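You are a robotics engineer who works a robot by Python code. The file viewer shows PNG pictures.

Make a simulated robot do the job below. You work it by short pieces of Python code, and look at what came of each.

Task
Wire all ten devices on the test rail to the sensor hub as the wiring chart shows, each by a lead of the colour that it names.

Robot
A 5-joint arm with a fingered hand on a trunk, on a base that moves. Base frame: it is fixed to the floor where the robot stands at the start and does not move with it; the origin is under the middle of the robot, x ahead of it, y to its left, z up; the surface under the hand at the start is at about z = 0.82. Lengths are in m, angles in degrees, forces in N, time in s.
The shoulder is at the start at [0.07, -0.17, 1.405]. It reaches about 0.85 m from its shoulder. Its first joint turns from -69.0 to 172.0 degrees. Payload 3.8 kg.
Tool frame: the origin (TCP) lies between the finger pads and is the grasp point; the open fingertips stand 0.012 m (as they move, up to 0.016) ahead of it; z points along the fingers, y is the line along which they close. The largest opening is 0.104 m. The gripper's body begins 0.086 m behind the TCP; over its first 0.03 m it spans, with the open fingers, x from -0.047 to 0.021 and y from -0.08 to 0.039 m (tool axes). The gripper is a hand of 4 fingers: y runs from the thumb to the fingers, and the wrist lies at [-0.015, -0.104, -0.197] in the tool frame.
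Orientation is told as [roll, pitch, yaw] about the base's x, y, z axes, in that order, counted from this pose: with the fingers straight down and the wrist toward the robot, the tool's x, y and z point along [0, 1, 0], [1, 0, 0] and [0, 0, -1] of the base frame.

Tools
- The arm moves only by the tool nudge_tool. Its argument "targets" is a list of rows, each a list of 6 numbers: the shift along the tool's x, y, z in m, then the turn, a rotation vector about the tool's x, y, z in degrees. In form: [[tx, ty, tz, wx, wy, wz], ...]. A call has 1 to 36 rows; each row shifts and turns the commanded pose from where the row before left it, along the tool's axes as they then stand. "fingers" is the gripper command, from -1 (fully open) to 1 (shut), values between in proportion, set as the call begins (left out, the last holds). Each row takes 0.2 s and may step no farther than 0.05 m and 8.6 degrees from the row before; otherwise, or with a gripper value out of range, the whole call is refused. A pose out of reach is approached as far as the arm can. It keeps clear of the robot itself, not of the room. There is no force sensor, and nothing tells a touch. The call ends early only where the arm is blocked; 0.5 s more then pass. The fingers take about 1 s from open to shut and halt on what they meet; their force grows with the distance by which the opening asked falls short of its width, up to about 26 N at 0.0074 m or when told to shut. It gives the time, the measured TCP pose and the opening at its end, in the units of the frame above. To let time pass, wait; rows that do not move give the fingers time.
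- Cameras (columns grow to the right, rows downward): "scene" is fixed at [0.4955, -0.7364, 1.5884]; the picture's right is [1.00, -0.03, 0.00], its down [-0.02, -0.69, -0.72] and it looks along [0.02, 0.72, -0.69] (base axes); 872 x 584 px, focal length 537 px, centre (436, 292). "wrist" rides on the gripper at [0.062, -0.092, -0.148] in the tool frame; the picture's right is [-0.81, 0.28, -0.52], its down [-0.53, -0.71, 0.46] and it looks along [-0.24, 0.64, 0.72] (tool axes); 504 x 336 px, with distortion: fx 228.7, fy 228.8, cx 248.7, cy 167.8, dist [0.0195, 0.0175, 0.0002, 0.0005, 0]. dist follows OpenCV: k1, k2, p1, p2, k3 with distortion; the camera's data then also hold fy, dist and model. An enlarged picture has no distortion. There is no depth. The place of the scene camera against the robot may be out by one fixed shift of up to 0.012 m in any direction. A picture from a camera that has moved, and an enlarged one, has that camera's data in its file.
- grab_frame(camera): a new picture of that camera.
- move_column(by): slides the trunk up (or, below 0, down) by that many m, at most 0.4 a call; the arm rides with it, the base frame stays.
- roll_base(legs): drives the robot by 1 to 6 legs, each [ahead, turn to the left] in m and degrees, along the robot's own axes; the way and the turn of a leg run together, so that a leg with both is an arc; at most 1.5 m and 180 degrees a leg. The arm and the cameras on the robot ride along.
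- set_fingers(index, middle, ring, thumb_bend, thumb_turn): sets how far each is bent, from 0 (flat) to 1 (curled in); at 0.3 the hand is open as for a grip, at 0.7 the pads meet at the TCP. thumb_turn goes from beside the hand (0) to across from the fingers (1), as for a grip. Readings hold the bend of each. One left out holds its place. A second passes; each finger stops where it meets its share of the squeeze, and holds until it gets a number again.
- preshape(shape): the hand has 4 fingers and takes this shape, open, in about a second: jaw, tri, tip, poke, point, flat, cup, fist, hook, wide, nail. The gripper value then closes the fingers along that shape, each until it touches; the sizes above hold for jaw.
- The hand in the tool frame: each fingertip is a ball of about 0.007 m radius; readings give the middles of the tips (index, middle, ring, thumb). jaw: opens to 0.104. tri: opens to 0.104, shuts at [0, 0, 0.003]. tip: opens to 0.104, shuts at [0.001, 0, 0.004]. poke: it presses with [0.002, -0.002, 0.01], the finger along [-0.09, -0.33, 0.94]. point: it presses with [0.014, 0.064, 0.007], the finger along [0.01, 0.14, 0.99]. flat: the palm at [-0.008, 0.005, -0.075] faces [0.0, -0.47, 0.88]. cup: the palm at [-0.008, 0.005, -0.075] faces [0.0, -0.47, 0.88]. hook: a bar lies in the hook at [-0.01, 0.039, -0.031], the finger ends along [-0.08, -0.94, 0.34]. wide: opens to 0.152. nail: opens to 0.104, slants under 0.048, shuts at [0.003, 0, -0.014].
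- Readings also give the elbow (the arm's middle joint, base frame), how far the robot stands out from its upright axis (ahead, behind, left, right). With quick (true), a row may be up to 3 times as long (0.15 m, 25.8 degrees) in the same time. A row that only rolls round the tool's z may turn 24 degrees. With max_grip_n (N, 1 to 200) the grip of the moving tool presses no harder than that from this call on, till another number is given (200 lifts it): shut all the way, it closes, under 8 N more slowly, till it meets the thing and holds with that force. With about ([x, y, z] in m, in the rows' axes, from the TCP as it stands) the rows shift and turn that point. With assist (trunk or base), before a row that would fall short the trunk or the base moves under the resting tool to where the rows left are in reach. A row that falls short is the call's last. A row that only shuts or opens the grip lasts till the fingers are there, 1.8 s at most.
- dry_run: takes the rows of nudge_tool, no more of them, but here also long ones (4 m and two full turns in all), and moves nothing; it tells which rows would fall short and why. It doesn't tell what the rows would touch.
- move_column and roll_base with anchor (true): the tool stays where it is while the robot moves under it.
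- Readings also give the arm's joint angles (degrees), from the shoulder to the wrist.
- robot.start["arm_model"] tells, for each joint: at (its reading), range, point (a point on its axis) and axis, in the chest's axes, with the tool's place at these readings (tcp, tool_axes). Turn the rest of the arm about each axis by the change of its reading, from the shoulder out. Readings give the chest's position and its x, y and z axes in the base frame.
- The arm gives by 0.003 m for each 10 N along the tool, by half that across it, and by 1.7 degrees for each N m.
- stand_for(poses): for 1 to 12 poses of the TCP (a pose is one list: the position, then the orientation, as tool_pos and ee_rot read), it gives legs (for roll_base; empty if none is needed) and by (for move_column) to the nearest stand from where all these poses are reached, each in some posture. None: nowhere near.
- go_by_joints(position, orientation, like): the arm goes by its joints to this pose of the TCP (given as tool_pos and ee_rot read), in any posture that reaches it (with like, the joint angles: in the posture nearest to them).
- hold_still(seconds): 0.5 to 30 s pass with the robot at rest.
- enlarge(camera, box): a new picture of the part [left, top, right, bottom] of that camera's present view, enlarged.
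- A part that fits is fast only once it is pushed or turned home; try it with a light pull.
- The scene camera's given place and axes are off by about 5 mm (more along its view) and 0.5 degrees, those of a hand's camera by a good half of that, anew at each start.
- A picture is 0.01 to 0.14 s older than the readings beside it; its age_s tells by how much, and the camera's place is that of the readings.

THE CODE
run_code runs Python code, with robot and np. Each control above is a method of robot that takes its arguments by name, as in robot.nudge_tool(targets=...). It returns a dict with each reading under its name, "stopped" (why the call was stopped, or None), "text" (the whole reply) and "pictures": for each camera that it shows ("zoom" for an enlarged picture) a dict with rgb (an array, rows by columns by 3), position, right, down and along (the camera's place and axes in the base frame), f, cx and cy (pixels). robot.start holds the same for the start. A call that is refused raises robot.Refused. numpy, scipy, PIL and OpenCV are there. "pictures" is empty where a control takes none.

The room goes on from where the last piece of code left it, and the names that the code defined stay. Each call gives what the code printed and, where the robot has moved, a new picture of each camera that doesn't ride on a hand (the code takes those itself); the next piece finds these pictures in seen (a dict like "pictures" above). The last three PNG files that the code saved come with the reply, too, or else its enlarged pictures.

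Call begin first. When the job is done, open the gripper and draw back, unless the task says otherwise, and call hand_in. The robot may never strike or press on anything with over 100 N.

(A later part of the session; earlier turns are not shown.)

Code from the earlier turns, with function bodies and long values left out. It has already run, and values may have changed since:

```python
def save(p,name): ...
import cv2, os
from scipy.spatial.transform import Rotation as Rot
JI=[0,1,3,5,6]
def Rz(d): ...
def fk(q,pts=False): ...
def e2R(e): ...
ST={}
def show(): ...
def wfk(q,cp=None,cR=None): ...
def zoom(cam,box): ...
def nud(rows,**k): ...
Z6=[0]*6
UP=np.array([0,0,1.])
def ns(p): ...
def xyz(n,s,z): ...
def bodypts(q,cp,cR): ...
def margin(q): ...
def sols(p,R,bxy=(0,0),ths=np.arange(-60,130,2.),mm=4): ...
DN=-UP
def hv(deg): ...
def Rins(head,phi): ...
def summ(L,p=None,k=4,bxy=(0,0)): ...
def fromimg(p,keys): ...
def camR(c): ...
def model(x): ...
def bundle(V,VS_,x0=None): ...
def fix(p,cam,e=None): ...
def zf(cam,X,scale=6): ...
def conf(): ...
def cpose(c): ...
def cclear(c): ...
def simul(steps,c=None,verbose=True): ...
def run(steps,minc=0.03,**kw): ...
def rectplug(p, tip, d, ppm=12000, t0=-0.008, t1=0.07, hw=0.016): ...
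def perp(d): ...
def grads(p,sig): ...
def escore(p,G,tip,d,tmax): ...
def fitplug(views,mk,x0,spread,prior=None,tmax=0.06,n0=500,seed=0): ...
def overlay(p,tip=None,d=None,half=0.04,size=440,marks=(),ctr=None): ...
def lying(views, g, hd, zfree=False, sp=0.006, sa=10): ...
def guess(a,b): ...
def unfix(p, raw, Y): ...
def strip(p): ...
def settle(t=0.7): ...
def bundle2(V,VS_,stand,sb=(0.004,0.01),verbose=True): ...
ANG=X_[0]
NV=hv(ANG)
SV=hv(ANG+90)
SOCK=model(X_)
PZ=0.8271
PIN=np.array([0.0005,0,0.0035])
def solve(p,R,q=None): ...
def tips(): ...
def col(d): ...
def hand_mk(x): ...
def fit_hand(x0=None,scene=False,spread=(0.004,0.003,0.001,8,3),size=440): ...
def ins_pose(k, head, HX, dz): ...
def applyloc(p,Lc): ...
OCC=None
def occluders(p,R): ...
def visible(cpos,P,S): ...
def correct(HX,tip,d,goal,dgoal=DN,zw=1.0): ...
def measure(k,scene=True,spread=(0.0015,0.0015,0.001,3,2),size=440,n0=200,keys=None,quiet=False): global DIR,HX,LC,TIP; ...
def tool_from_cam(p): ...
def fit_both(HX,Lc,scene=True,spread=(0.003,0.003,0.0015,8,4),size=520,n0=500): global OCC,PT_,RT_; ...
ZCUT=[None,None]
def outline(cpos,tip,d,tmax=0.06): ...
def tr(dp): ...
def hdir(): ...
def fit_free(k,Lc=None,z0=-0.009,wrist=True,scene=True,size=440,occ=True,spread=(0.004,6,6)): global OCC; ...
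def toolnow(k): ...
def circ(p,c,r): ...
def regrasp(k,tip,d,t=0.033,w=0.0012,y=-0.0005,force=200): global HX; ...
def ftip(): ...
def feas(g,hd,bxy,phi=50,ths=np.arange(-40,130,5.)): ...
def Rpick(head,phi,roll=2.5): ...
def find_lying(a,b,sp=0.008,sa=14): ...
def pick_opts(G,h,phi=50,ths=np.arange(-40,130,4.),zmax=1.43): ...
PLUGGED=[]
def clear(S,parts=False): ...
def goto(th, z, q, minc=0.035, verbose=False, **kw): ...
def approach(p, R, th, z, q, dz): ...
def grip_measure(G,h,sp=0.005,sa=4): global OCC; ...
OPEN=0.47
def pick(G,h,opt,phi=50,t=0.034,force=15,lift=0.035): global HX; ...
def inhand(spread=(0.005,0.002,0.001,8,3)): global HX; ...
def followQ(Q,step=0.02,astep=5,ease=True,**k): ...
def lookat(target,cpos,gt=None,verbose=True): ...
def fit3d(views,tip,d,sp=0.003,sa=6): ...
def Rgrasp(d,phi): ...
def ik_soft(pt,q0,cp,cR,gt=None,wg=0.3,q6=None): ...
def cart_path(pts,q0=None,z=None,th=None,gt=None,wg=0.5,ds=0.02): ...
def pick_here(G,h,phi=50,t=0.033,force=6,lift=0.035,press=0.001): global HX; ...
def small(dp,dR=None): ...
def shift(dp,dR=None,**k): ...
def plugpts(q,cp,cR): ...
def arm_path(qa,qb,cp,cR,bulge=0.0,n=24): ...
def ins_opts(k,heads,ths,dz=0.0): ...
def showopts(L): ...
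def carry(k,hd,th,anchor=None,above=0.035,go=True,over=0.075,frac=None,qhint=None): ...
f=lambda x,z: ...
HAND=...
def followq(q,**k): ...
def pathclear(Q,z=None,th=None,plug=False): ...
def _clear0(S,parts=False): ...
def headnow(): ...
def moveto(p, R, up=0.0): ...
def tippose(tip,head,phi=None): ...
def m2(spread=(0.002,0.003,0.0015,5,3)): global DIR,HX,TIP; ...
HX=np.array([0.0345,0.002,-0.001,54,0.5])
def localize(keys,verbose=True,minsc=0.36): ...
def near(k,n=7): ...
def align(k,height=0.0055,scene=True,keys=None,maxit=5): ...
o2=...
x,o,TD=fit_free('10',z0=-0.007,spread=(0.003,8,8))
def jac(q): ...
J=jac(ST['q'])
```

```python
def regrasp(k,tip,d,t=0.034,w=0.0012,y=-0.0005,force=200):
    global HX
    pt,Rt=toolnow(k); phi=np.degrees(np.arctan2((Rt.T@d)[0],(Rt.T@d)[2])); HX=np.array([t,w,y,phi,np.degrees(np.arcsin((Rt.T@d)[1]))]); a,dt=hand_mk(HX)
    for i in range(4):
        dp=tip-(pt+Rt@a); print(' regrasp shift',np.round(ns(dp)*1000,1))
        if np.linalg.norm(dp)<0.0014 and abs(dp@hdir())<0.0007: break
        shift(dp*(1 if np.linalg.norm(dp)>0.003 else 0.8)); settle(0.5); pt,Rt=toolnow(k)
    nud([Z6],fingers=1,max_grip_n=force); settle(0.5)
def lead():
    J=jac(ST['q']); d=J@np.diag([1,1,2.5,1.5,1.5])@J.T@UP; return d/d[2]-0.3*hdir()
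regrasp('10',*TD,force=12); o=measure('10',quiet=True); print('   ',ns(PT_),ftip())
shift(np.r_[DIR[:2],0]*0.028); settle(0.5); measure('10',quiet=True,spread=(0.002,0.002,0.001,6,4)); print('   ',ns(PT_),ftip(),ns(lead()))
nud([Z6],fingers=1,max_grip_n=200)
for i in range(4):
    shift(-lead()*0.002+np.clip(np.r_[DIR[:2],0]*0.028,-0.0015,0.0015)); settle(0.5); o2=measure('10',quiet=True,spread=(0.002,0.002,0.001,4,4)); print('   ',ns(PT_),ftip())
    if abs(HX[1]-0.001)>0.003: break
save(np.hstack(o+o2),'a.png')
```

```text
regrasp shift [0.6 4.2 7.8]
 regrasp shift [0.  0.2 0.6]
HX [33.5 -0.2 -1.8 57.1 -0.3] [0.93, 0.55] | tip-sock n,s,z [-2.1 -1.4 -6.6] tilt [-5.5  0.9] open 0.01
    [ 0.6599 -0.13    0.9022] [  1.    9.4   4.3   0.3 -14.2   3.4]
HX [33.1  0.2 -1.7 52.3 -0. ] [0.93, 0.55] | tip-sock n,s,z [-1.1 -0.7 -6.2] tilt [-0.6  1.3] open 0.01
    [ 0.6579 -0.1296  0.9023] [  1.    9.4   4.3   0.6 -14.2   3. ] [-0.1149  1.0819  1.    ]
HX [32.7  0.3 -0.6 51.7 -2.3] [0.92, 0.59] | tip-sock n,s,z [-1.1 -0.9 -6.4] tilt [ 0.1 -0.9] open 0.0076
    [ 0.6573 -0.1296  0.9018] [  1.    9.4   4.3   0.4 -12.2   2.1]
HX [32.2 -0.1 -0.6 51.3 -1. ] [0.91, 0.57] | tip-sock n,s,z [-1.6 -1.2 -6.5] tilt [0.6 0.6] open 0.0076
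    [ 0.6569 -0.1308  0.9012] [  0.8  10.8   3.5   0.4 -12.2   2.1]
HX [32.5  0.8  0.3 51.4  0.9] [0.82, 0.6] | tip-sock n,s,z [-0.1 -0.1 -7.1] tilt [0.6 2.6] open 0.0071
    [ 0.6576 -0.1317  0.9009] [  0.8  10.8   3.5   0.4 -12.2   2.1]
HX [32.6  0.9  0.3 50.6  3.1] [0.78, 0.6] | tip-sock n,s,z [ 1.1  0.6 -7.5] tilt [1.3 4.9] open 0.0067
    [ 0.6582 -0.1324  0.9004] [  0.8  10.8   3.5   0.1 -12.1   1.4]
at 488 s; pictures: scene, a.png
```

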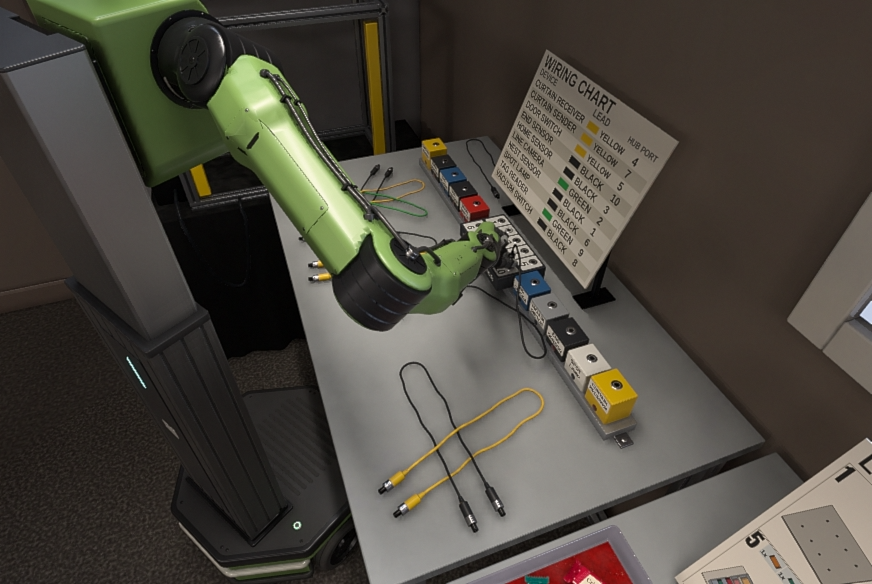

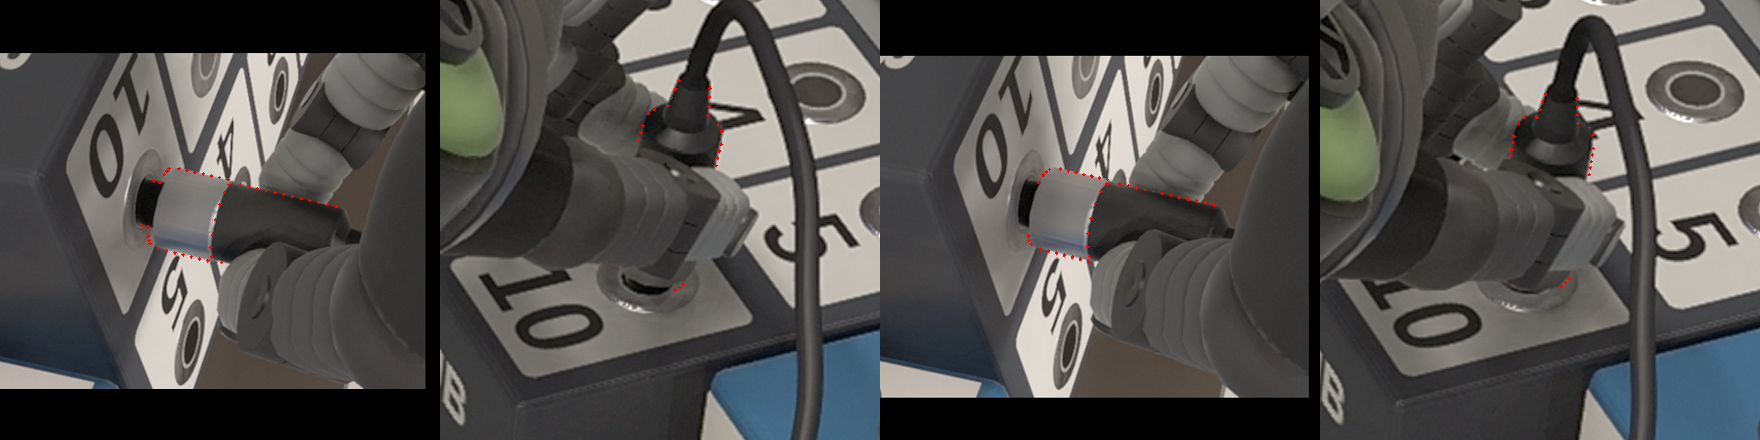

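```python
def insock(k,z0,t0=(0,0),scene=True,spread=(0.002,6,6),size=440,held=True):
    global OCC,HX,TIP,DIR,PT_,RT_
    X=SOCK[k]; Lc=localize([j for j in near(k,8) if j!=k],verbose=False); views=[applyloc(zf('wrist',X+UP*0.018,4.5),Lc)]; pt,Rt=PT_,RT_=tool_from_cam(views[0])
    if scene: views.append(zf('scene',X+UP*0.02,6))
    def mk(x):
        d=DN+np.radians(x[1])*NV+np.radians(x[2])*SV; d/=np.linalg.norm(d); return X+UP*(-0.003)+x[3]*NV+x[4]*SV+d*(x[0]-0.003),d
    OCC=occluders(pt,Rt); ZCUT[0]=X[2]+0.0005
    try:
        x,s=fitplug(views,mk,[z0,t0[0],t0[1],0,0],list(spread)+[0.0003,0.0003],prior=lambda x:0.02*((x[3]/0.0003)**2+(x[4]/0.0003)**2),n0=250); ims=[overlay(p,*mk(x),half=0.04,size=size) for p in views]
    finally: OCC=None; ZCUT[0]=None
    TIP,DIR=mk(x); a,d=Rt.T@(TIP-pt),Rt.T@DIR; phi=np.degrees(np.arctan2(d[0],d[2])); t=(a-PIN)@d; r=a-t*d-PIN
    HX=np.array([t,r@np.array([-np.cos(np.radians(phi)),0,np.sin(np.radians(phi))]),r[1],phi,np.degrees(np.arcsin(d[1]))])
    print(k,'depth %.1f tilt n %.1f s %.1f'%(x[0]*1000,x[1],x[2]),s,'HX',np.round(HX*[1000,1000,1000,1,1],1),'tool',np.round(ns(pt-X)*1000,1),ftip()); return x,ims
x,o=insock('10',0.0072,(1,4))
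for i in range(4):
    shift(-UP*0.002-0.0005*lead()*[1,1,0]*(i>0)+np.clip(np.r_[DIR[:2],0]*0.014,-0.001,0.001)); settle(0.5); x,o2=insock('10',x[0],x[1:3])
    if abs(HX[1]-0.001)>0.003: break
save(np.hstack(o+o2),'a.png')
```

```text
10 depth 7.4 tilt n 0.4 s 4.9 [0.82, 0.58] HX [32.4  0.4 -0.  51.5  3.1] tool [-3.  -2.6 27.4] [  0.8  10.8   3.5   0.1 -12.1   1.4]
10 depth 9.4 tilt n -0.4 s 4.6 [0.81, 0.56] HX [32.6  0.2 -0.1 52.3  2.9] tool [-2.4 -2.2 25.7] [  0.8  10.8   3.5   0.1 -12.1   1.4]
10 depth 9.6 tilt n -1.5 s 3.7 [0.8, 0.59] HX [32.4  0.3 -0.  53.5  2. ] tool [-2.  -1.9 25.3] [  0.8  10.8   3.5   0.1 -12.1   1.4]
10 depth 9.7 tilt n -1.0 s 3.8 [0.78, 0.6] HX [32.   0.3 -0.  53.   2. ] tool [-2.2 -1.9 24.8] [  0.8  10.8   3.5   0.5 -11.5   2. ]
10 depth 11.2 tilt n -2.9 s 4.0 [0.74, 0.55] HX [32.   0.1 -0.2 55.1  2.3] tool [-1.3 -1.7 23.3] [  0.8  10.8   3.5   0.5 -11.5   2. ]
at 494 s; pictures: scene, a.png
```

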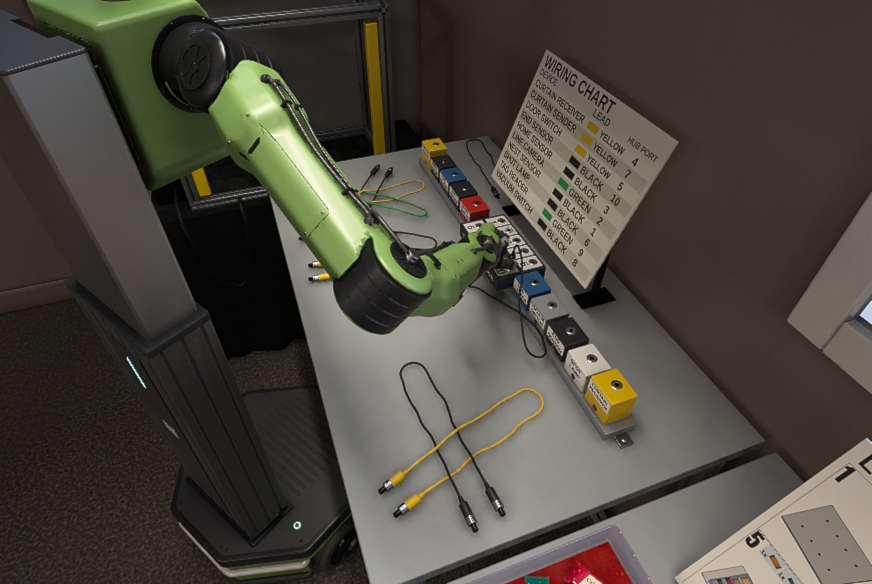

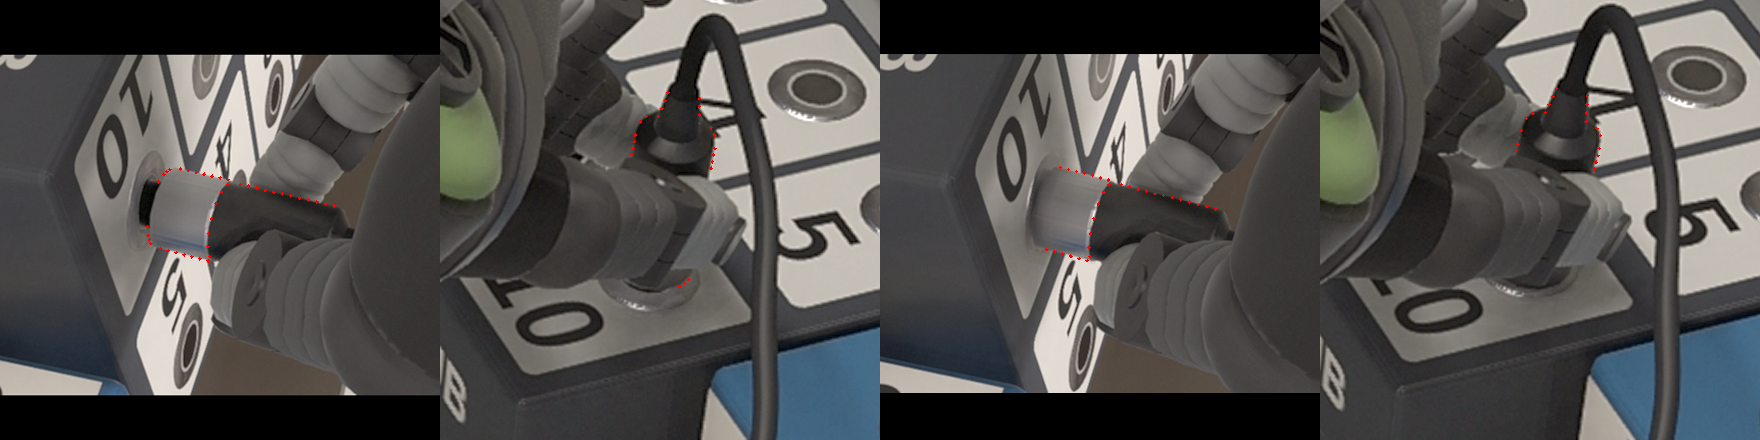

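```python
for i in range(2):
    shift(-UP*0.002+np.clip(np.r_[DIR[:2],0]*0.014,-0.001,0.001)); settle(0.5); x,o=insock('10',x[0],x[1:3])
nud([Z6]*3,fingers=0.42); settle(0.5); x,o2=insock('10',x[0],(0,0)); show()
save(np.hstack(o+o2),'a.png')
```

```text
10 depth 11.5 tilt n -3.3 s 1.6 [0.73, 0.57] HX [31.8  0.3 -0.  55.5  0.1] tool [-1.3 -0.8 22.7] [  0.8  10.8   3.5   0.5 -11.5   2. ]
10 depth 11.5 tilt n -2.0 s 1.5 [0.65, 0.56] HX [31.4  0.  -0.4 54.6  0.3] tool [-1.6 -0.4 22.5] [  0.8  10.8   3.5   0.5 -11.5   2. ]
10 depth 11.8 tilt n -2.8 s 0.8 [0.9, 0.54] HX [26.8 -1.6  5.4 55.1 -0.1] tool [ 0.2 -5.8 17.4] [  0.2  22.1   4.2   0.2 -22.5   2.7]
t 498.7 p [0.6695, 0.0833, 0.8914] e [-52.2, -0.9, 109.7] q [-35.2  63.6 105.6  -2.4  -7.8] chest [0.0781, 0.0166, 1.3071] th 50.31 open 0.0325
at 499 s; pictures: scene, a.png
```

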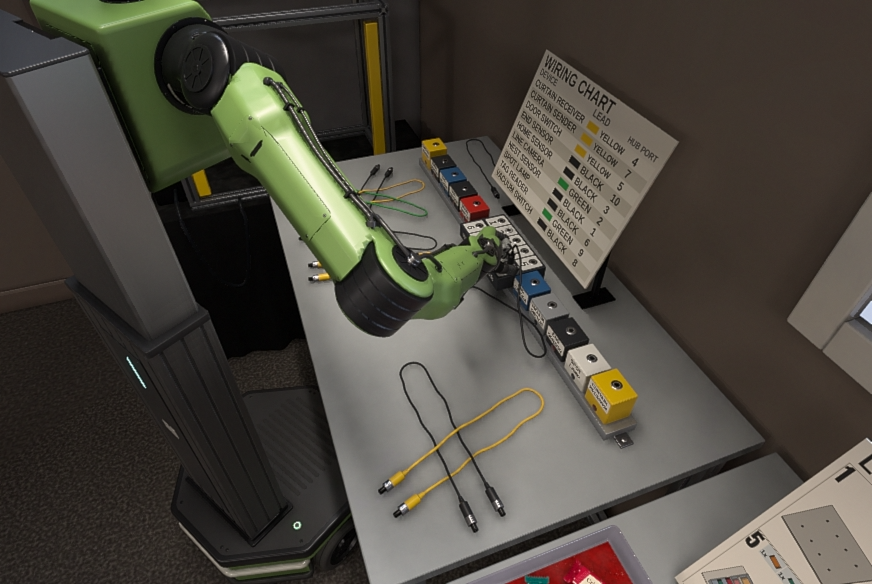

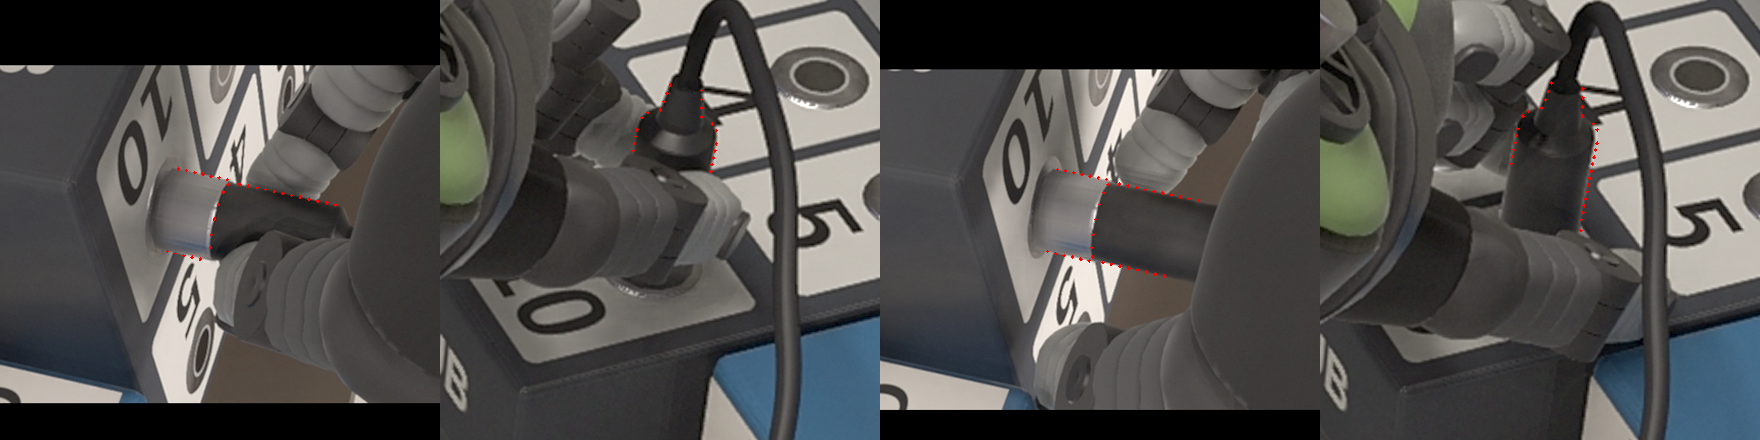

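```python
def retreat(k,back=0.05,up=0.09):
    # centre the open fingers on the plug, slide off it, rise
    y=ST['R'][:,1]; shift(y*np.clip(HX[2],-0.007,0.007)+UP*0.006); h=hdir()
    shift(-h*0.018+UP*0.012); shift(-h*(back-0.018)+UP*0.02); col(min(up,1.483-ST['cp'][2])); settle(0.5)
    if k not in PLUGGED: PLUGGED.append(k)
retreat('10'); show()
PARK=np.array([-50,110,115,0,100.])
goto(75,1.47,PARK); settle(0.5); show(); save(zoom('scene',[350,220,650,420]),'a.png')
```

```text
t 506.2 p [0.623, 0.0701, 1.0187] e [-52.2, -0.9, 110.0] q [-38.1  53.9 106.4  -1.6 -17.8] chest [0.0776, 0.0161, 1.4739] th 50.31 open 0.0325
t 511.7 p [0.4756, 0.3198, 1.1084] e [13.1, 0.8, 98.0] q [-50.  109.8 115.2  -0.2  99.7] chest [0.0774, 0.016, 1.4743] th 75.08 open 0.0325
at 512 s; pictures: scene, a.png
```

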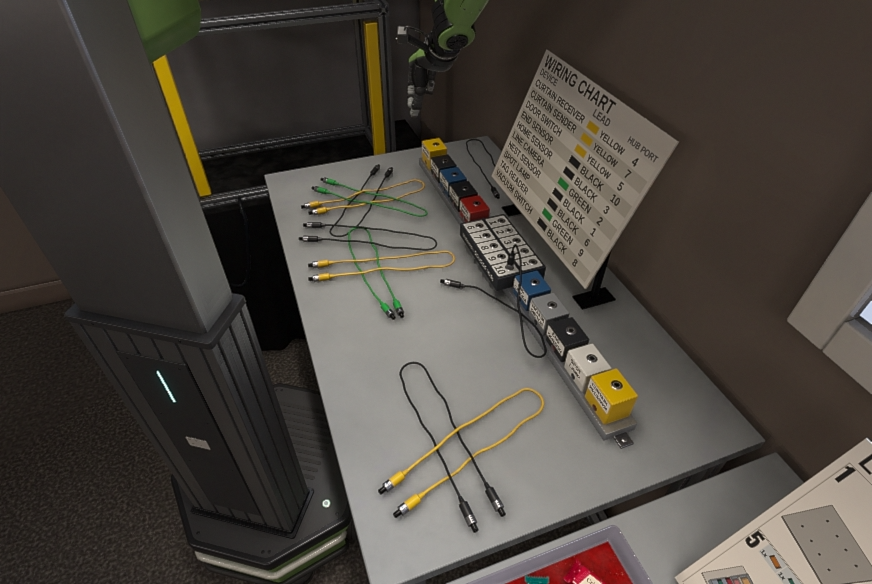

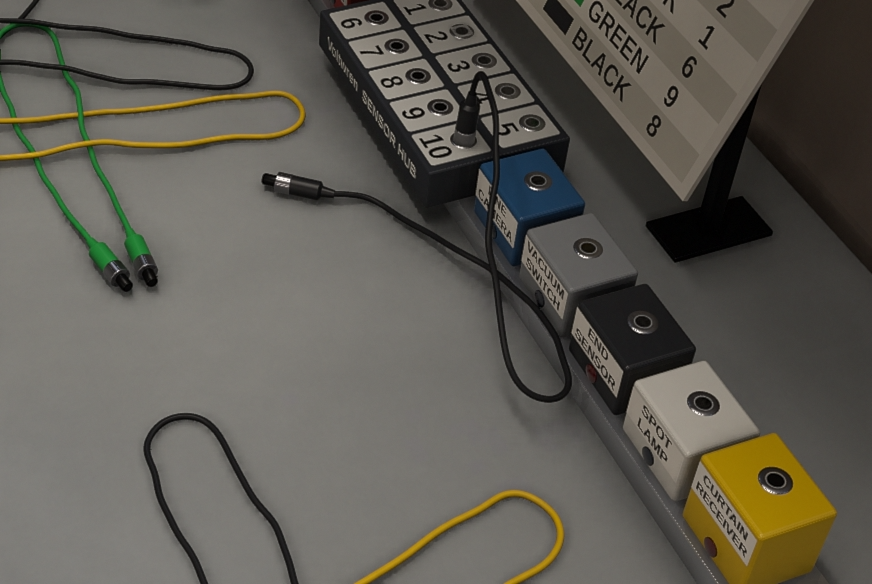

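```python
def find_lying(a,b,sp=0.007,sa=12):
    g,hd=guess(a,b); p=zf('scene',g); best=None
    for seed,(dg,dh) in enumerate([(0,0),(0.003,0),(-0.003,0)]):
        G,h,s,o=lying([p],g+dg*hv(hd+90),hd+dh,sp=sp,sa=sa)
        if best is None or s[0]>best[2][0]: best=(G,h,s,o)
    G,h,s,o=best; print('plug',ns(G),'head %.1f'%h,s); return G,h,o
def pick_opts(G,h,phi=50,ths=np.arange(-40,130,4.),zmax=1.42,bxy=None):
    R=Rpick(h,phi); out=[]; bxy=ST['cp'][:2] if bxy is None else bxy
    for th,z,q,g in sols(G-R@PIN,R,bxy,ths=ths,mm=4):
        S=bodypts(q,np.r_[bxy,z],Rz(th)); c=clear(S)
        if z<zmax and c[len(HAND)-3:].min()>0.015 and g<6: out.append((th,z,q,g))
    return out
def pick(G,h,opt,phi=50,t=0.034,force=11,lift=0.035):
    th,z,q,_=opt; R=Rpick(h,phi); nud([Z6],fingers=OPEN); approach(G-R@PIN,R,th,z,q,0.017); settle(0.5)
    o=pick_here(G,h,phi=phi,t=t,force=force,lift=lift,press=0.001); return o[:1]+inhand()
def step_push(lam):
    shift(-UP*0.002-lam*lead()*[1,1,0]+np.clip(np.r_[DIR[:2],0]*0.02,-0.0012,0.0012)); settle(0.5)
def enter(k,scene=True):
    z0=(TIP-SOCK[k])[2]; nud([Z6],fingers=1,max_grip_n=200); col(-z0-0.0045); shift(-UP*0.0025-0.0015*lead()*[1,1,0]); settle(0.5)
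    return insock(k,0.006,(0,0),scene=scene,spread=(0.003,7,7))
def push_home(k,x,scene=True,n=12,first=0):
    nud([Z6],fingers=1,max_grip_n=200); t0=HX[0]; home=0; o=[]
    for i in range(first,n):
        step_push(0.0012 if i<3 else 0.0005); x,o=insock(k,x[0]+0.0007,x[1:3],scene=scene,spread=(0.002,4,4)); home+=x[0]>0.011
        if home>=2 or abs(HX[1]-0.0005)>0.0032 or HX[0]<t0-0.0045: break
    return x,o
def release(k,x,scene=True,opening=0.44):
    shift(lead()*0.002); nud([Z6]*3,fingers=opening); settle(0.5); return insock(k,x[0],x[1:3],scene=scene,spread=(0.0015,6,6))
G,h,o=find_lying((440,280),(462,286)); L=pick_opts(G,h); summ(L,k=8); save(o[0],'a.png')
HX=np.array([0.034,0.0025,0,52,0]); showopts(ins_opts('ES',[-30,-15],np.arange(30,60,4.)))
```

```text
plug [ 0.5585 -0.0929  0.8271] head 160.3 [2.17]
   th 52 z 1.189 [-51.  99.  97.  35. 110.] g 2.13 arm clear 0.093
   th 56 z 1.218 [-54.  93.  94.  36. 107.] g 2.33 arm clear 0.093
   th 60 z 1.243 [-55.  87.  90.  37. 104.] g 2.48 arm clear 0.093
   th 64 z 1.265 [-57.  82.  87.  39. 101.] g 2.59 arm clear 0.093
   th 68 z 1.284 [-58.  77.  83.  41.  99.] g 2.68 arm clear 0.093
   th 72 z 1.301 [-58.  72.  79.  43.  97.] g 2.75 arm clear 0.093
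   th 76 z 1.317 [-58.  67.  74.  46.  96.] g 2.80 arm clear 0.093
   th 80 z 1.331 [-58.  62.  69.  48.  94.] g 2.84 arm clear 0.092
   th 84 z 1.345 [-57.  58.  64.  52.  93.] g 2.87 arm clear 0.092
   th 88 z 1.357 [-56.  53.  58.  55.  92.] g 2.96 arm clear 0.092
   th 92 z 1.367 [-55.  49.  51.  59.  91.] g 3.08 arm clear 0.092
   th 96 z 1.376 [-53.  45.  44.  64.  90.] g 3.37 arm clear 0.092
   th 100 z 1.383 [-51.  42.  35.  69.  89.] g 3.91 arm clear 0.092
   th 104 z 1.385 [-48.  38.  24.  76.  89.] g 5.24 arm clear 0.092
   hd -30 th 34 z 1.242 [-29.  81. 110. -21.  17.] g 1.3 handclear 0.023
   hd -30 th 38 z 1.324 [-27.  64.  99. -15.   2.] g 1.0 handclear 0.023
   hd -15 th 30 z 1.197 [-30.  93. 105.  -0.  19.] g 1.4 handclear 0.023
   hd -15 th 34 z 1.257 [-32.  82. 100.   2.  10.] g 1.6 handclear 0.023
   hd -15 th 38 z 1.312 [-32.  73.  93.   5.   3.] g 1.6 handclear 0.023
   hd -15 th 42 z 1.363 [-32.  64.  85.  10.  -3.] g 1.7 handclear 0.023
   hd -15 th 46 z 1.410 [-30.  57.  75.  16.  -8.] g 1.8 handclear 0.023
at 512 s; pictures: a.png
```

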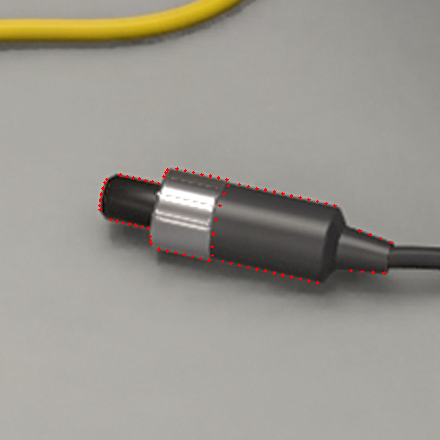

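```python
o=pick(G,h,pick_opts(G,h,ths=[60])[0]); HX[1]=0.0025; HX[2]=0
carry('ES',-15,38,anchor=SOCK['10']); ZCUT[1]=None; o+=measure('ES',spread=(0.003,0.003,0.002,9,4)); save(np.hstack(o),'a.png')
```

```text
STOPPED: the arm was blocked; the commanded pose is now the measured one
STOPPED: the arm was blocked; the commanded pose is now the measured one
Traceback (most recent call last):
  File "code85", line 1, in <module>
    o=pick(G,h,pick_opts(G,h,ths=[60])[0]); HX[1]=0.0025; HX[2]=0
  File "code84", line 15, in pick
    o=pick_here(G,h,phi=phi,t=t,force=force,lift=lift,press=0.001); return o[:1]+inhand()
  File "code58", line 7, in pick_here
    G,h,s,o,pt,Rt=grip_measure(G,h,sp=0.006 if i==0 else 0.003,sa=8 if i==0 else 2); ims+=o; assert s[0]>0.8,('fit',s)
                                                                                                    ^^^^^^^^
AssertionError: ('fit', [0.2])
at 522 s; pictures: scene, 1266_zoom.png
```

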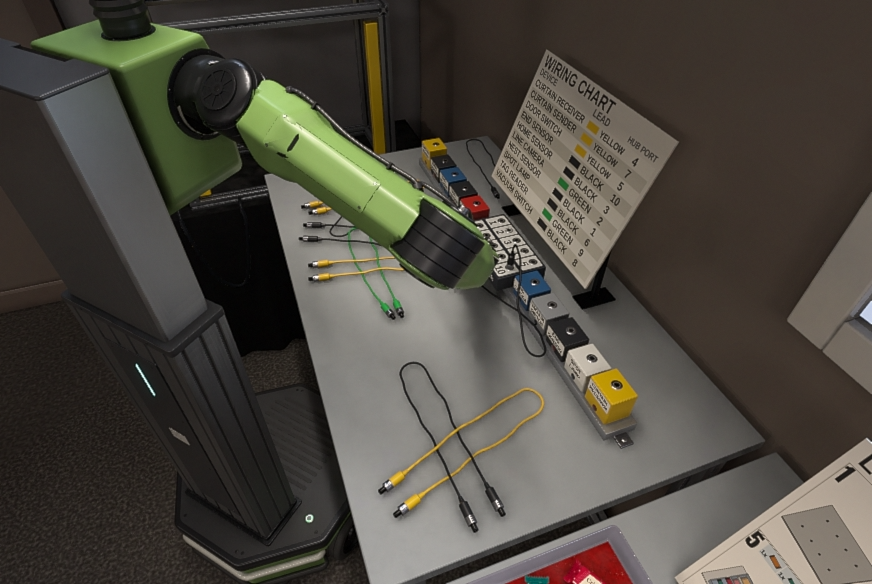

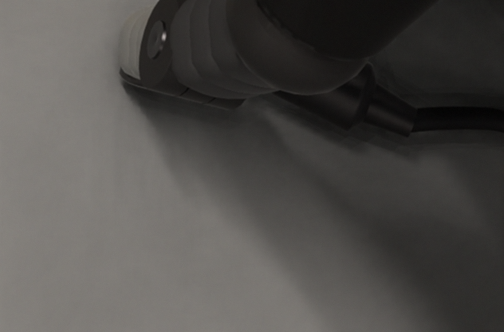

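```python
show(); print(ns(ST['p']),'want q',pick_opts(G,h,ths=[60])[0]); print(ST['r']['text'])
S=bodypts(ST['q'],ST['cp'],ST['cR']); print(np.round(clear(S),3))
save(zoom('wrist',[0,0,504,336]),'a.png')
col(0.06); show(); print(ns(ST['p']))
```

```text
t 522.4 p [0.5471, 0.1492, 0.8418] e [29.7, -11.2, 61.7] q [-46.3  74.2 103.8  12.1  90.4] chest [0.0695, 0.0113, 1.2621] th 59.88 open 0.0335
[ 0.5661 -0.0332  0.8418] want q (60, np.float64(1.236889589820617), array([-54.6991,  88.3051,  89.5115,  37.944 , 105.0188]), np.float64(2.456070056607018))
time: 522.4
tool_pos: [0.5471, 0.1492, 0.8418]
ee_rot: [29.7, -11.2, 61.7]
opening: 0.0335
shape: tip
bend: [0.59, 0.93, 0.95, 0.54, 1.0]
fingertips: [[0.0004, 0.0209, 0.0042], [-0.0084, -0.0041, -0.0469], [-0.0238, -0.0068, -0.0554], [-0.0077, -0.0326, 0.003]]
joint angles: [-46.3, 74.2, 0.0, 103.8, 0.0, 12.1, 90.4]
elbow: [0.5182, -0.2134, 1.1791]
trunk travel left (down, up): [-0.715, 0.225]
robot x, y, heading: [0.0779, 0.0155, 60.1]
stands out: [0.391, 0.272, 0.309, 0.56]
chest position: [0.0695, 0.0113, 1.2621]
chest axes: [[0.5017, 0.865, 0.0062], [-0.865, 0.5018, -0.0037], [-0.0063, -0.0035, 1.0]]
stopped: the arm was blocked; the commanded pose is now the measured one
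[0.015 0.008 0.026 0.018 0.028 0.019 0.031 0.044 0.061 0.063 0.021 0.034 0.008 0.024 0.016 0.034 0.035 0.059 0.149 0.098 0.368 0.347 0.326 0.305 0.284 0.299
 0.25  0.201 0.144 0.087]
t 524.0 p [0.5547, 0.1457, 0.8945] e [29.6, -11.4, 62.2] q [-46.4  73.4 102.4  14.   88.9] chest [0.0777, 0.0151, 1.3218] th 59.85 open 0.0268
[ 0.5722 -0.0389  0.8945]
at 524 s; pictures: scene, a.png
```

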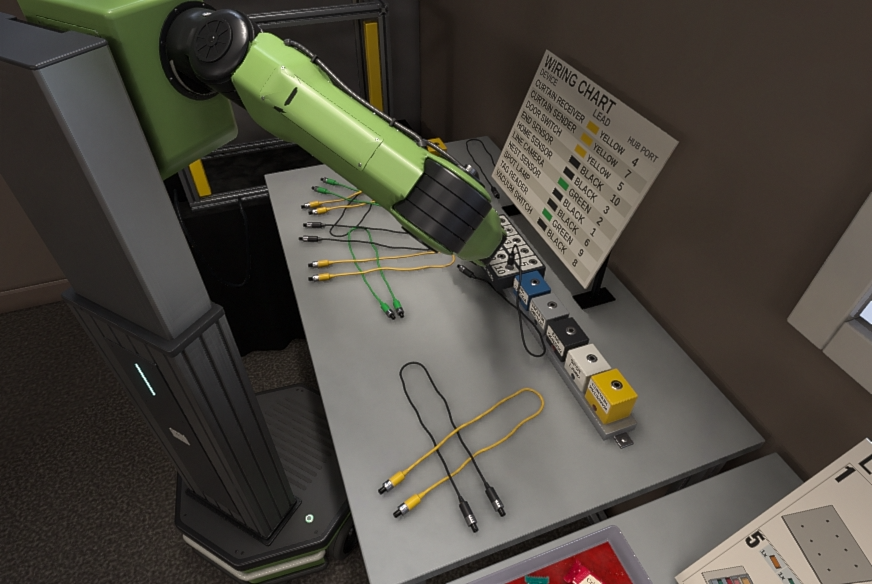

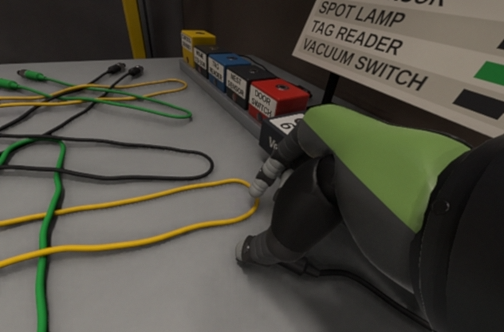

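```python
def upd(r):
    if 'tool_pos' in r:
        ST['r']=r; ST['p']=np.array(r['tool_pos']); ST['R']=e2R(r['ee_rot']); ST['q']=np.array(r['joint angles'])[JI]
        ST['cp']=np.array(r['chest position']); ST['cR']=Rot.from_matrix(np.array(r['chest axes']).T).as_matrix()
        ST['th']=np.degrees(np.arctan2(ST['cR'][1,0],ST['cR'][0,0]))
    if r.get('stopped'): raise RuntimeError('STOPPED: '+r['stopped'])
    return r
def obst(S,skip=()):
    # clearance to everything but the table under the fingertips
    tab,rail,chart,wall=_clear0(S,True); tab=tab.copy(); tab[:2]+=0.01; c=np.minimum(np.minimum(tab,rail),np.minimum(chart,wall))
    for k in PLUGGED:
        if k in skip: continue
        X=SOCK[k]; dz=np.maximum(S[:,2]-(X[2]+0.043),0); c=np.minimum(c,np.hypot(np.maximum(np.linalg.norm(S[:,:2]-X[:2],axis=1)-0.0075,0),dz)-S[:,3])
    return c
SKIP=[]
def col(d,minc=-0.002):
    if abs(d)>0.008:
        S=bodypts(ST['q'],ST['cp'],ST['cR']); c0=obst(S,SKIP); c=np.min([obst(S+[0,0,d*t,0],SKIP) for t in np.linspace(0,1,12)[1:]],0)
        bad=(c<minc)&(c<c0-0.001); assert not bad.any(),('column would touch',np.where(bad)[0],c[bad])
    return upd(robot.move_column(by=float(d)))
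def column(z): return col(z-ST['cp'][2])
def handclear(p,R,up=0.12):
    S=np.c_[p+HAND[:,:3]@R.T,HAND[:,3]]; c=np.min([np.where(np.arange(len(S))<2,1,obst(S+[0,0,z,0])) for z in np.arange(0,up,0.01)],0)
    tab,rail,chart,wall=_clear0(S,True); return min(c.min(),rail.min())
def pick_opts(G,h,phi=50,ths=np.arange(-40,130,4.),zmax=1.42,bxy=None):
    R=Rpick(h,phi); out=[]; bxy=ST['cp'][:2] if bxy is None else bxy; hc=handclear(G-R@PIN,R)
    if hc<0.004: print('   hand has no room: %.3f'%hc); return []
    for th,z,q,g in sols(G-R@PIN,R,bxy,ths=ths,mm=4):
        S=bodypts(q,np.r_[bxy,z],Rz(th)); c=clear(S)
        if z<zmax and c[len(HAND)-3:].min()>0.015 and g<6: out.append((th,z,q,g))
    return out
R=Rpick(h,50); print(handclear(G-R@PIN,R), np.round(obst(np.c_[G-R@PIN+HAND[:,:3]@R.T,HAND[:,3]]),3))
R=Rpick(110,50); print('free table',handclear(xyz(0.4,0,PZ)-R@PIN,R))
col(0.14); goto(75,1.47,PARK); settle(0.5)
x,o,_=fit_free('10',z0=-0.011,wrist=False,occ=False,spread=(0.002,8,8),size=584); save(np.hstack([o[0],zoom('scene',[400,220,580,340])['rgb']]),'a.png')
```

```text
-0.014146878245575461 [ 0.009  0.009  0.011  0.013  0.003  0.012  0.024  0.037  0.04   0.035  0.015  0.019  0.006  0.013 -0.014  0.003  0.005  0.03   0.126  0.053]
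free table 0.0073300348530089925
10 depth mm 10.1 tilt n 0.4 s 4.6 off [-0.1 -0.2] [1.23]
at 531 s; pictures: scene, a.png
```

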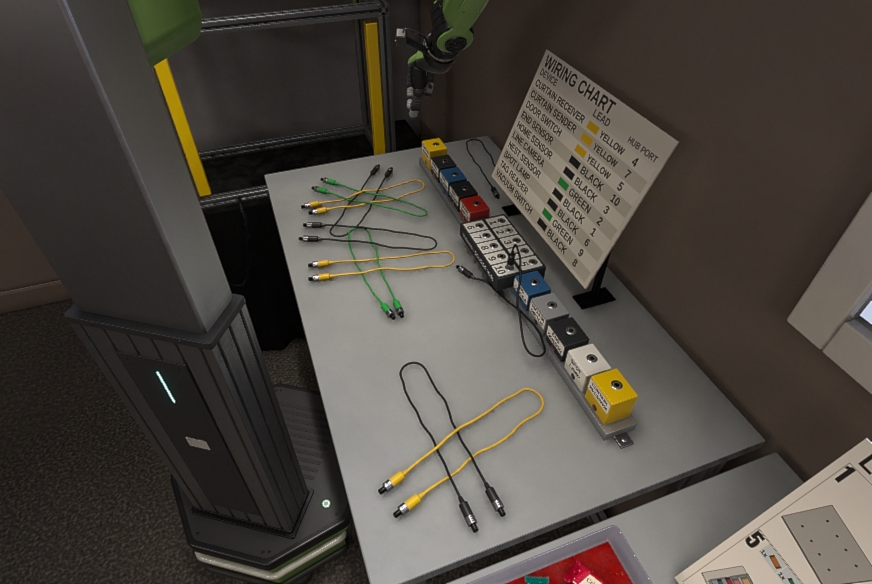

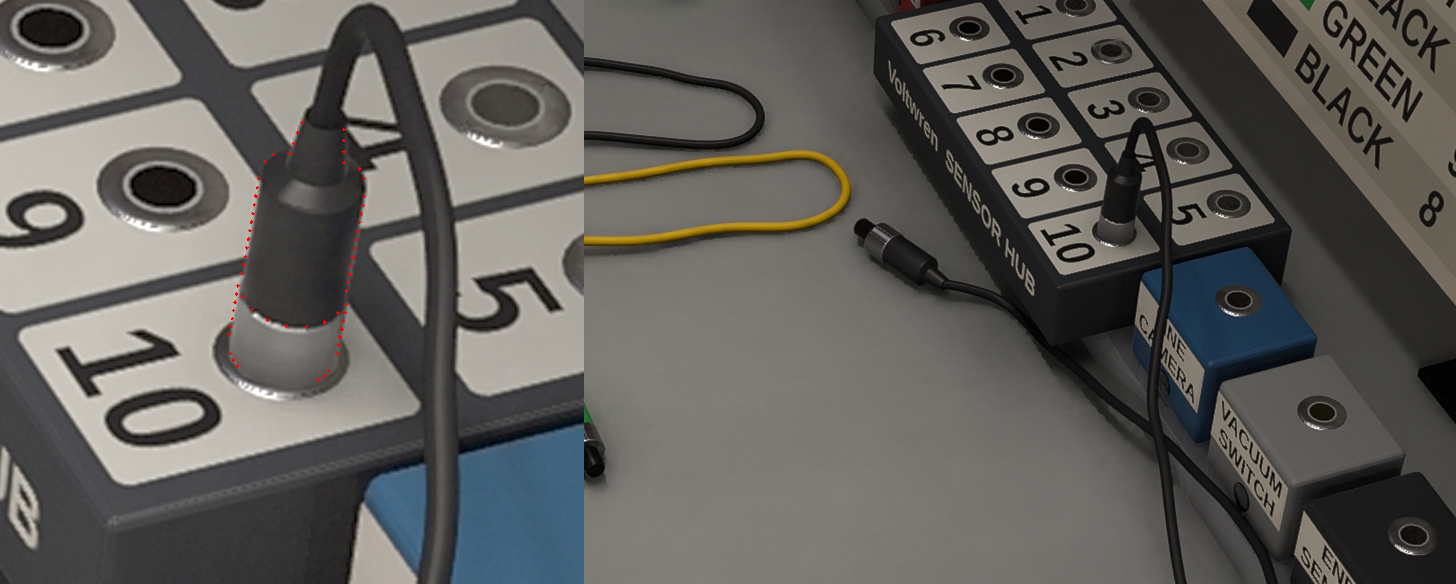

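```python
G,h,o=find_lying((456,266),(473,276)); print(ns(G+0.033*hv(h)),ns(G-0.01*hv(h)))
P0=xyz(0.6095,ns(G)[1]+0.004,0.8315)
for phi in(25,35):
    R=Rins(ANG+5,phi); p=P0-R@PIN; S=np.c_[p+HAND[:,:3]@R.T,HAND[:,3]]; S[:2,:3]=P0+np.array([[0,0.007,0],[0,-0.007,0]])@R.T
    print(phi,np.round(obst(S),3)); summ(sols(p,R,ST['cp'][:2],ths=np.arange(30,80,4.)),k=6)
save(o[0],'a.png')
```

```text
plug [ 0.5952 -0.0708  0.8271] head 130.9 [2.12]
[ 0.5827 -0.0403  0.8271] [ 0.599  -0.0801  0.8271]
25 [ 0.007  0.004  0.014  0.024  0.038  0.008  0.015  0.021  0.035  0.052  0.009  0.01  -0.002  0.002  0.039  0.047  0.054  0.067  0.108  0.107]
   th 50 z 1.188 [-45. 105. 120.  -6.  42.] g 1.96 arm clear 0.108
   th 54 z 1.225 [-48.  96. 116.  -6.  36.] g 2.12 arm clear 0.108
   th 58 z 1.258 [-50.  88. 113.  -5.  30.] g 2.20 arm clear 0.108
   th 62 z 1.289 [-51.  80. 108.  -3.  26.] g 2.24 arm clear 0.108
   th 66 z 1.319 [-52.  73. 103.  -0.  22.] g 2.23 arm clear 0.108
   th 70 z 1.348 [-52.  67.  98.   3.  18.] g 2.20 arm clear 0.108
   th 74 z 1.376 [-51.  60.  92.   6.  15.] g 2.15 arm clear 0.108
   th 78 z 1.404 [-50.  54.  85.  10.  12.] g 2.10 arm clear 0.108
35 [0.007 0.004 0.017 0.03  0.045 0.011 0.02  0.028 0.042 0.059 0.015 0.017 0.005 0.009 0.046 0.054 0.06  0.083 0.084 0.122]
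   th 50 z 1.185 [-43.  94. 124. -15.  27.] g 1.92 arm clear 0.084
   th 54 z 1.226 [-45.  84. 120. -13.  19.] g 1.97 arm clear 0.084
   th 58 z 1.266 [-46.  75. 115. -10.  13.] g 1.96 arm clear 0.084
   th 62 z 1.304 [-46.  67. 108.  -7.   7.] g 1.92 arm clear 0.084
   th 66 z 1.342 [-46.  59. 101.  -2.   3.] g 1.85 arm clear 0.084
   th 70 z 1.380 [-45.  52.  93.   3.  -1.] g 1.79 arm clear 0.084
   th 74 z 1.417 [-43.  46.  84.   9.  -5.] g 1.74 arm clear 0.084
   th 78 z 1.455 [-39.  41.  73.  15.  -8.] g 1.74 arm clear 0.084
at 531 s; pictures: a.png
```

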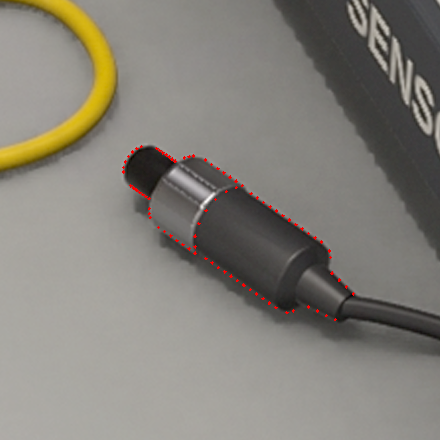

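```python
nud([Z6],fingers=0.97,max_grip_n=3)
P0=xyz(0.6098,-0.063,0.8315); R=Rins(ANG+8,38); p=P0-R@PIN; th,z,q,_=sols(p,R,ST['cp'][:2],ths=[62])[0]
approach(p,R,th,z,q,0.065); settle(0.5); pt,Rt=toolnow('8'); dp=P0-(pt+Rt@PIN); print(ns(dp)); shift(dp*[1,1,0]); col(dp[2]+0.012); settle(0.5)
a=overlay(zf('scene',P0,5),ctr=P0,half=0.06); col(-0.012)
Q=cart_path([ST['p']+xyz(-0.11,-0.02,0)],gt=ST['R'].T@DN,wg=1.0,ds=0.01); zz=[wfk(x)[0][2] for x in Q]; print(min(zz)-ST['p'][2],max(zz)-ST['p'][2])
followQ(Q,step=0.008); shift(NV*0.012+UP*0.005); col(0.12); goto(75,1.47,PARK); settle(0.5); save(np.hstack([cv2.resize(a,(584,584)),zoom('scene',[370,220,580,360])['rgb']]),'a.png')
```

```text
[-0.0004 -0.0006 -0.0648]
  wp [ 0.497 -0.083  0.837] err 0.000 [-56.  62. 127. -32.   2.] g [0.48 0.2  0.85] clear 0.002 lim 9
-0.0009138386726181835 -0.00016726014222090413
  followq short [-52.  94. 119. -11.  67.] want [-50. 110. 115.   0. 100.]
at 557 s; pictures: scene, a.png
```

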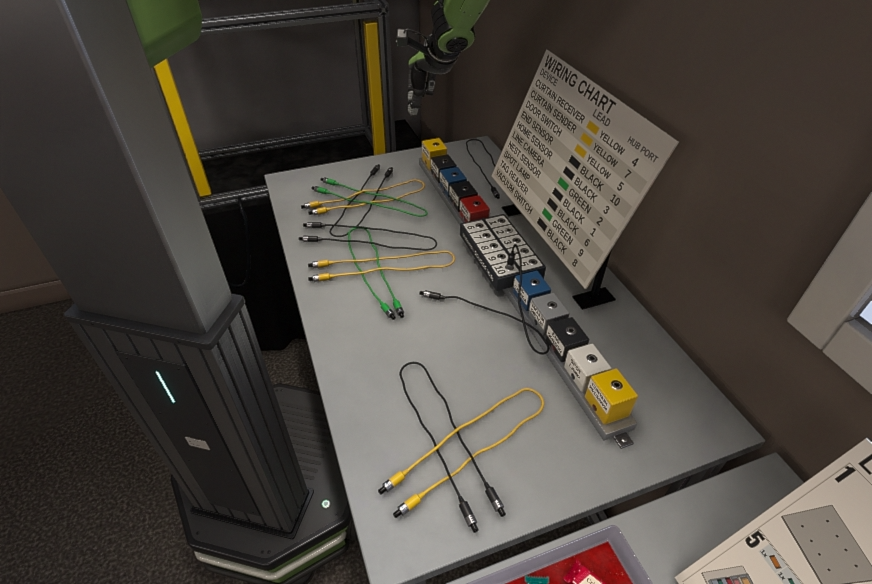

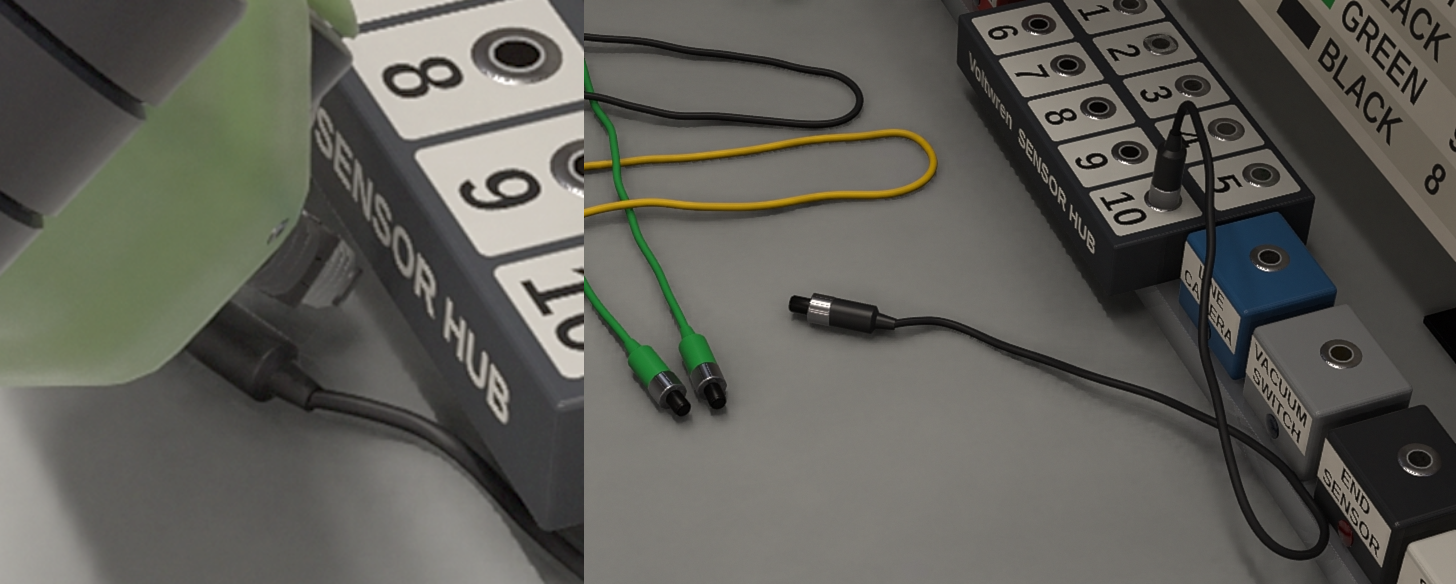

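```python
def choose(L,th_pref,zpref=1.28):
    return min(L,key=lambda o:abs(o[0]-th_pref)/40+max(zpref-0.05-o[1],0)*15+max(o[1]-1.38,0)*10+max(12-margin(o[2]),0)*0.08+max(1.0-o[3],0)*2)
G,h,o=find_lying((419,293),(441,296)); L=pick_opts(G,h); summ(L,k=4); opt=choose(L,50); print(opt)
o=pick(G,h,opt); HX[1]=0.0025; HX[2]=0
carry('ES',-15,38,anchor=SOCK['10']); ZCUT[1]=None; o+=measure('ES',spread=(0.003,0.003,0.002,9,4)); save(np.hstack(o),'a.png')
```

```text
plug [ 0.5065 -0.1112  0.8271] head 162.0 [2.22]
   th 48 z 1.201 [-54.  99. 104.  32. 105.] g 2.23 arm clear 0.095
   th 60 z 1.271 [-60.  83.  94.  35.  96.] g 2.64 arm clear 0.095
   th 80 z 1.345 [-62.  58.  74.  47.  88.] g 2.76 arm clear 0.095
   th 92 z 1.379 [-59.  45.  57.  57.  85.] g 2.76 arm clear 0.095
   th 104 z 1.402 [-51.  34.  31.  73.  83.] g 3.98 arm clear 0.095
(np.float64(52.0), np.float64(1.2279373219152567), array([-57.0154,  93.4867, 100.3903,  32.4612, 101.308 ]), np.float64(2.4056989627194048))
 pick offset [  0.1   0.3 -15.7] head 161.8 [1.48]
 pick offset [-0.   1.4 -7.5] head 161.6 [1.65]
HX [33.7  1.4 -0.9 45.   1.4] [1.82] open 0.0114 [  1.4  12.5   3.9   0.3 -13.3   2.8]
 carry: zc 1.372 turn at 0.00 clear 0.067 far 0.24 len 0.35 [[0.51, -0.11, 0.97], [0.49, -0.18, 0.97], [0.5, -0.23, 0.97], [0.56, -0.26, 0.98], [0.62, -0.29, 0.99], [0.68, -0.33, 1.0]]
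t 583.3 p [0.7489, -0.0958, 0.9559] e [-44.9, 1.2, 93.8] q [-37.   83.7  95.    4.9  16.7] chest [0.0766, 0.0162, 1.3286] th 37.90 open 0.0116
  loc [ 0.4  0.3 -1. ] ['ES', 'SL', 'LC', '5', '9'] of 6
HX [33.1  3.  -0.1 53.6 -2.8] [1.15, 1.06] | tip-sock n,s,z [-4.5  0.9 34.8] tilt [-9.4 -1.6] open 0.0116
at 583 s; pictures: scene, a.png
```

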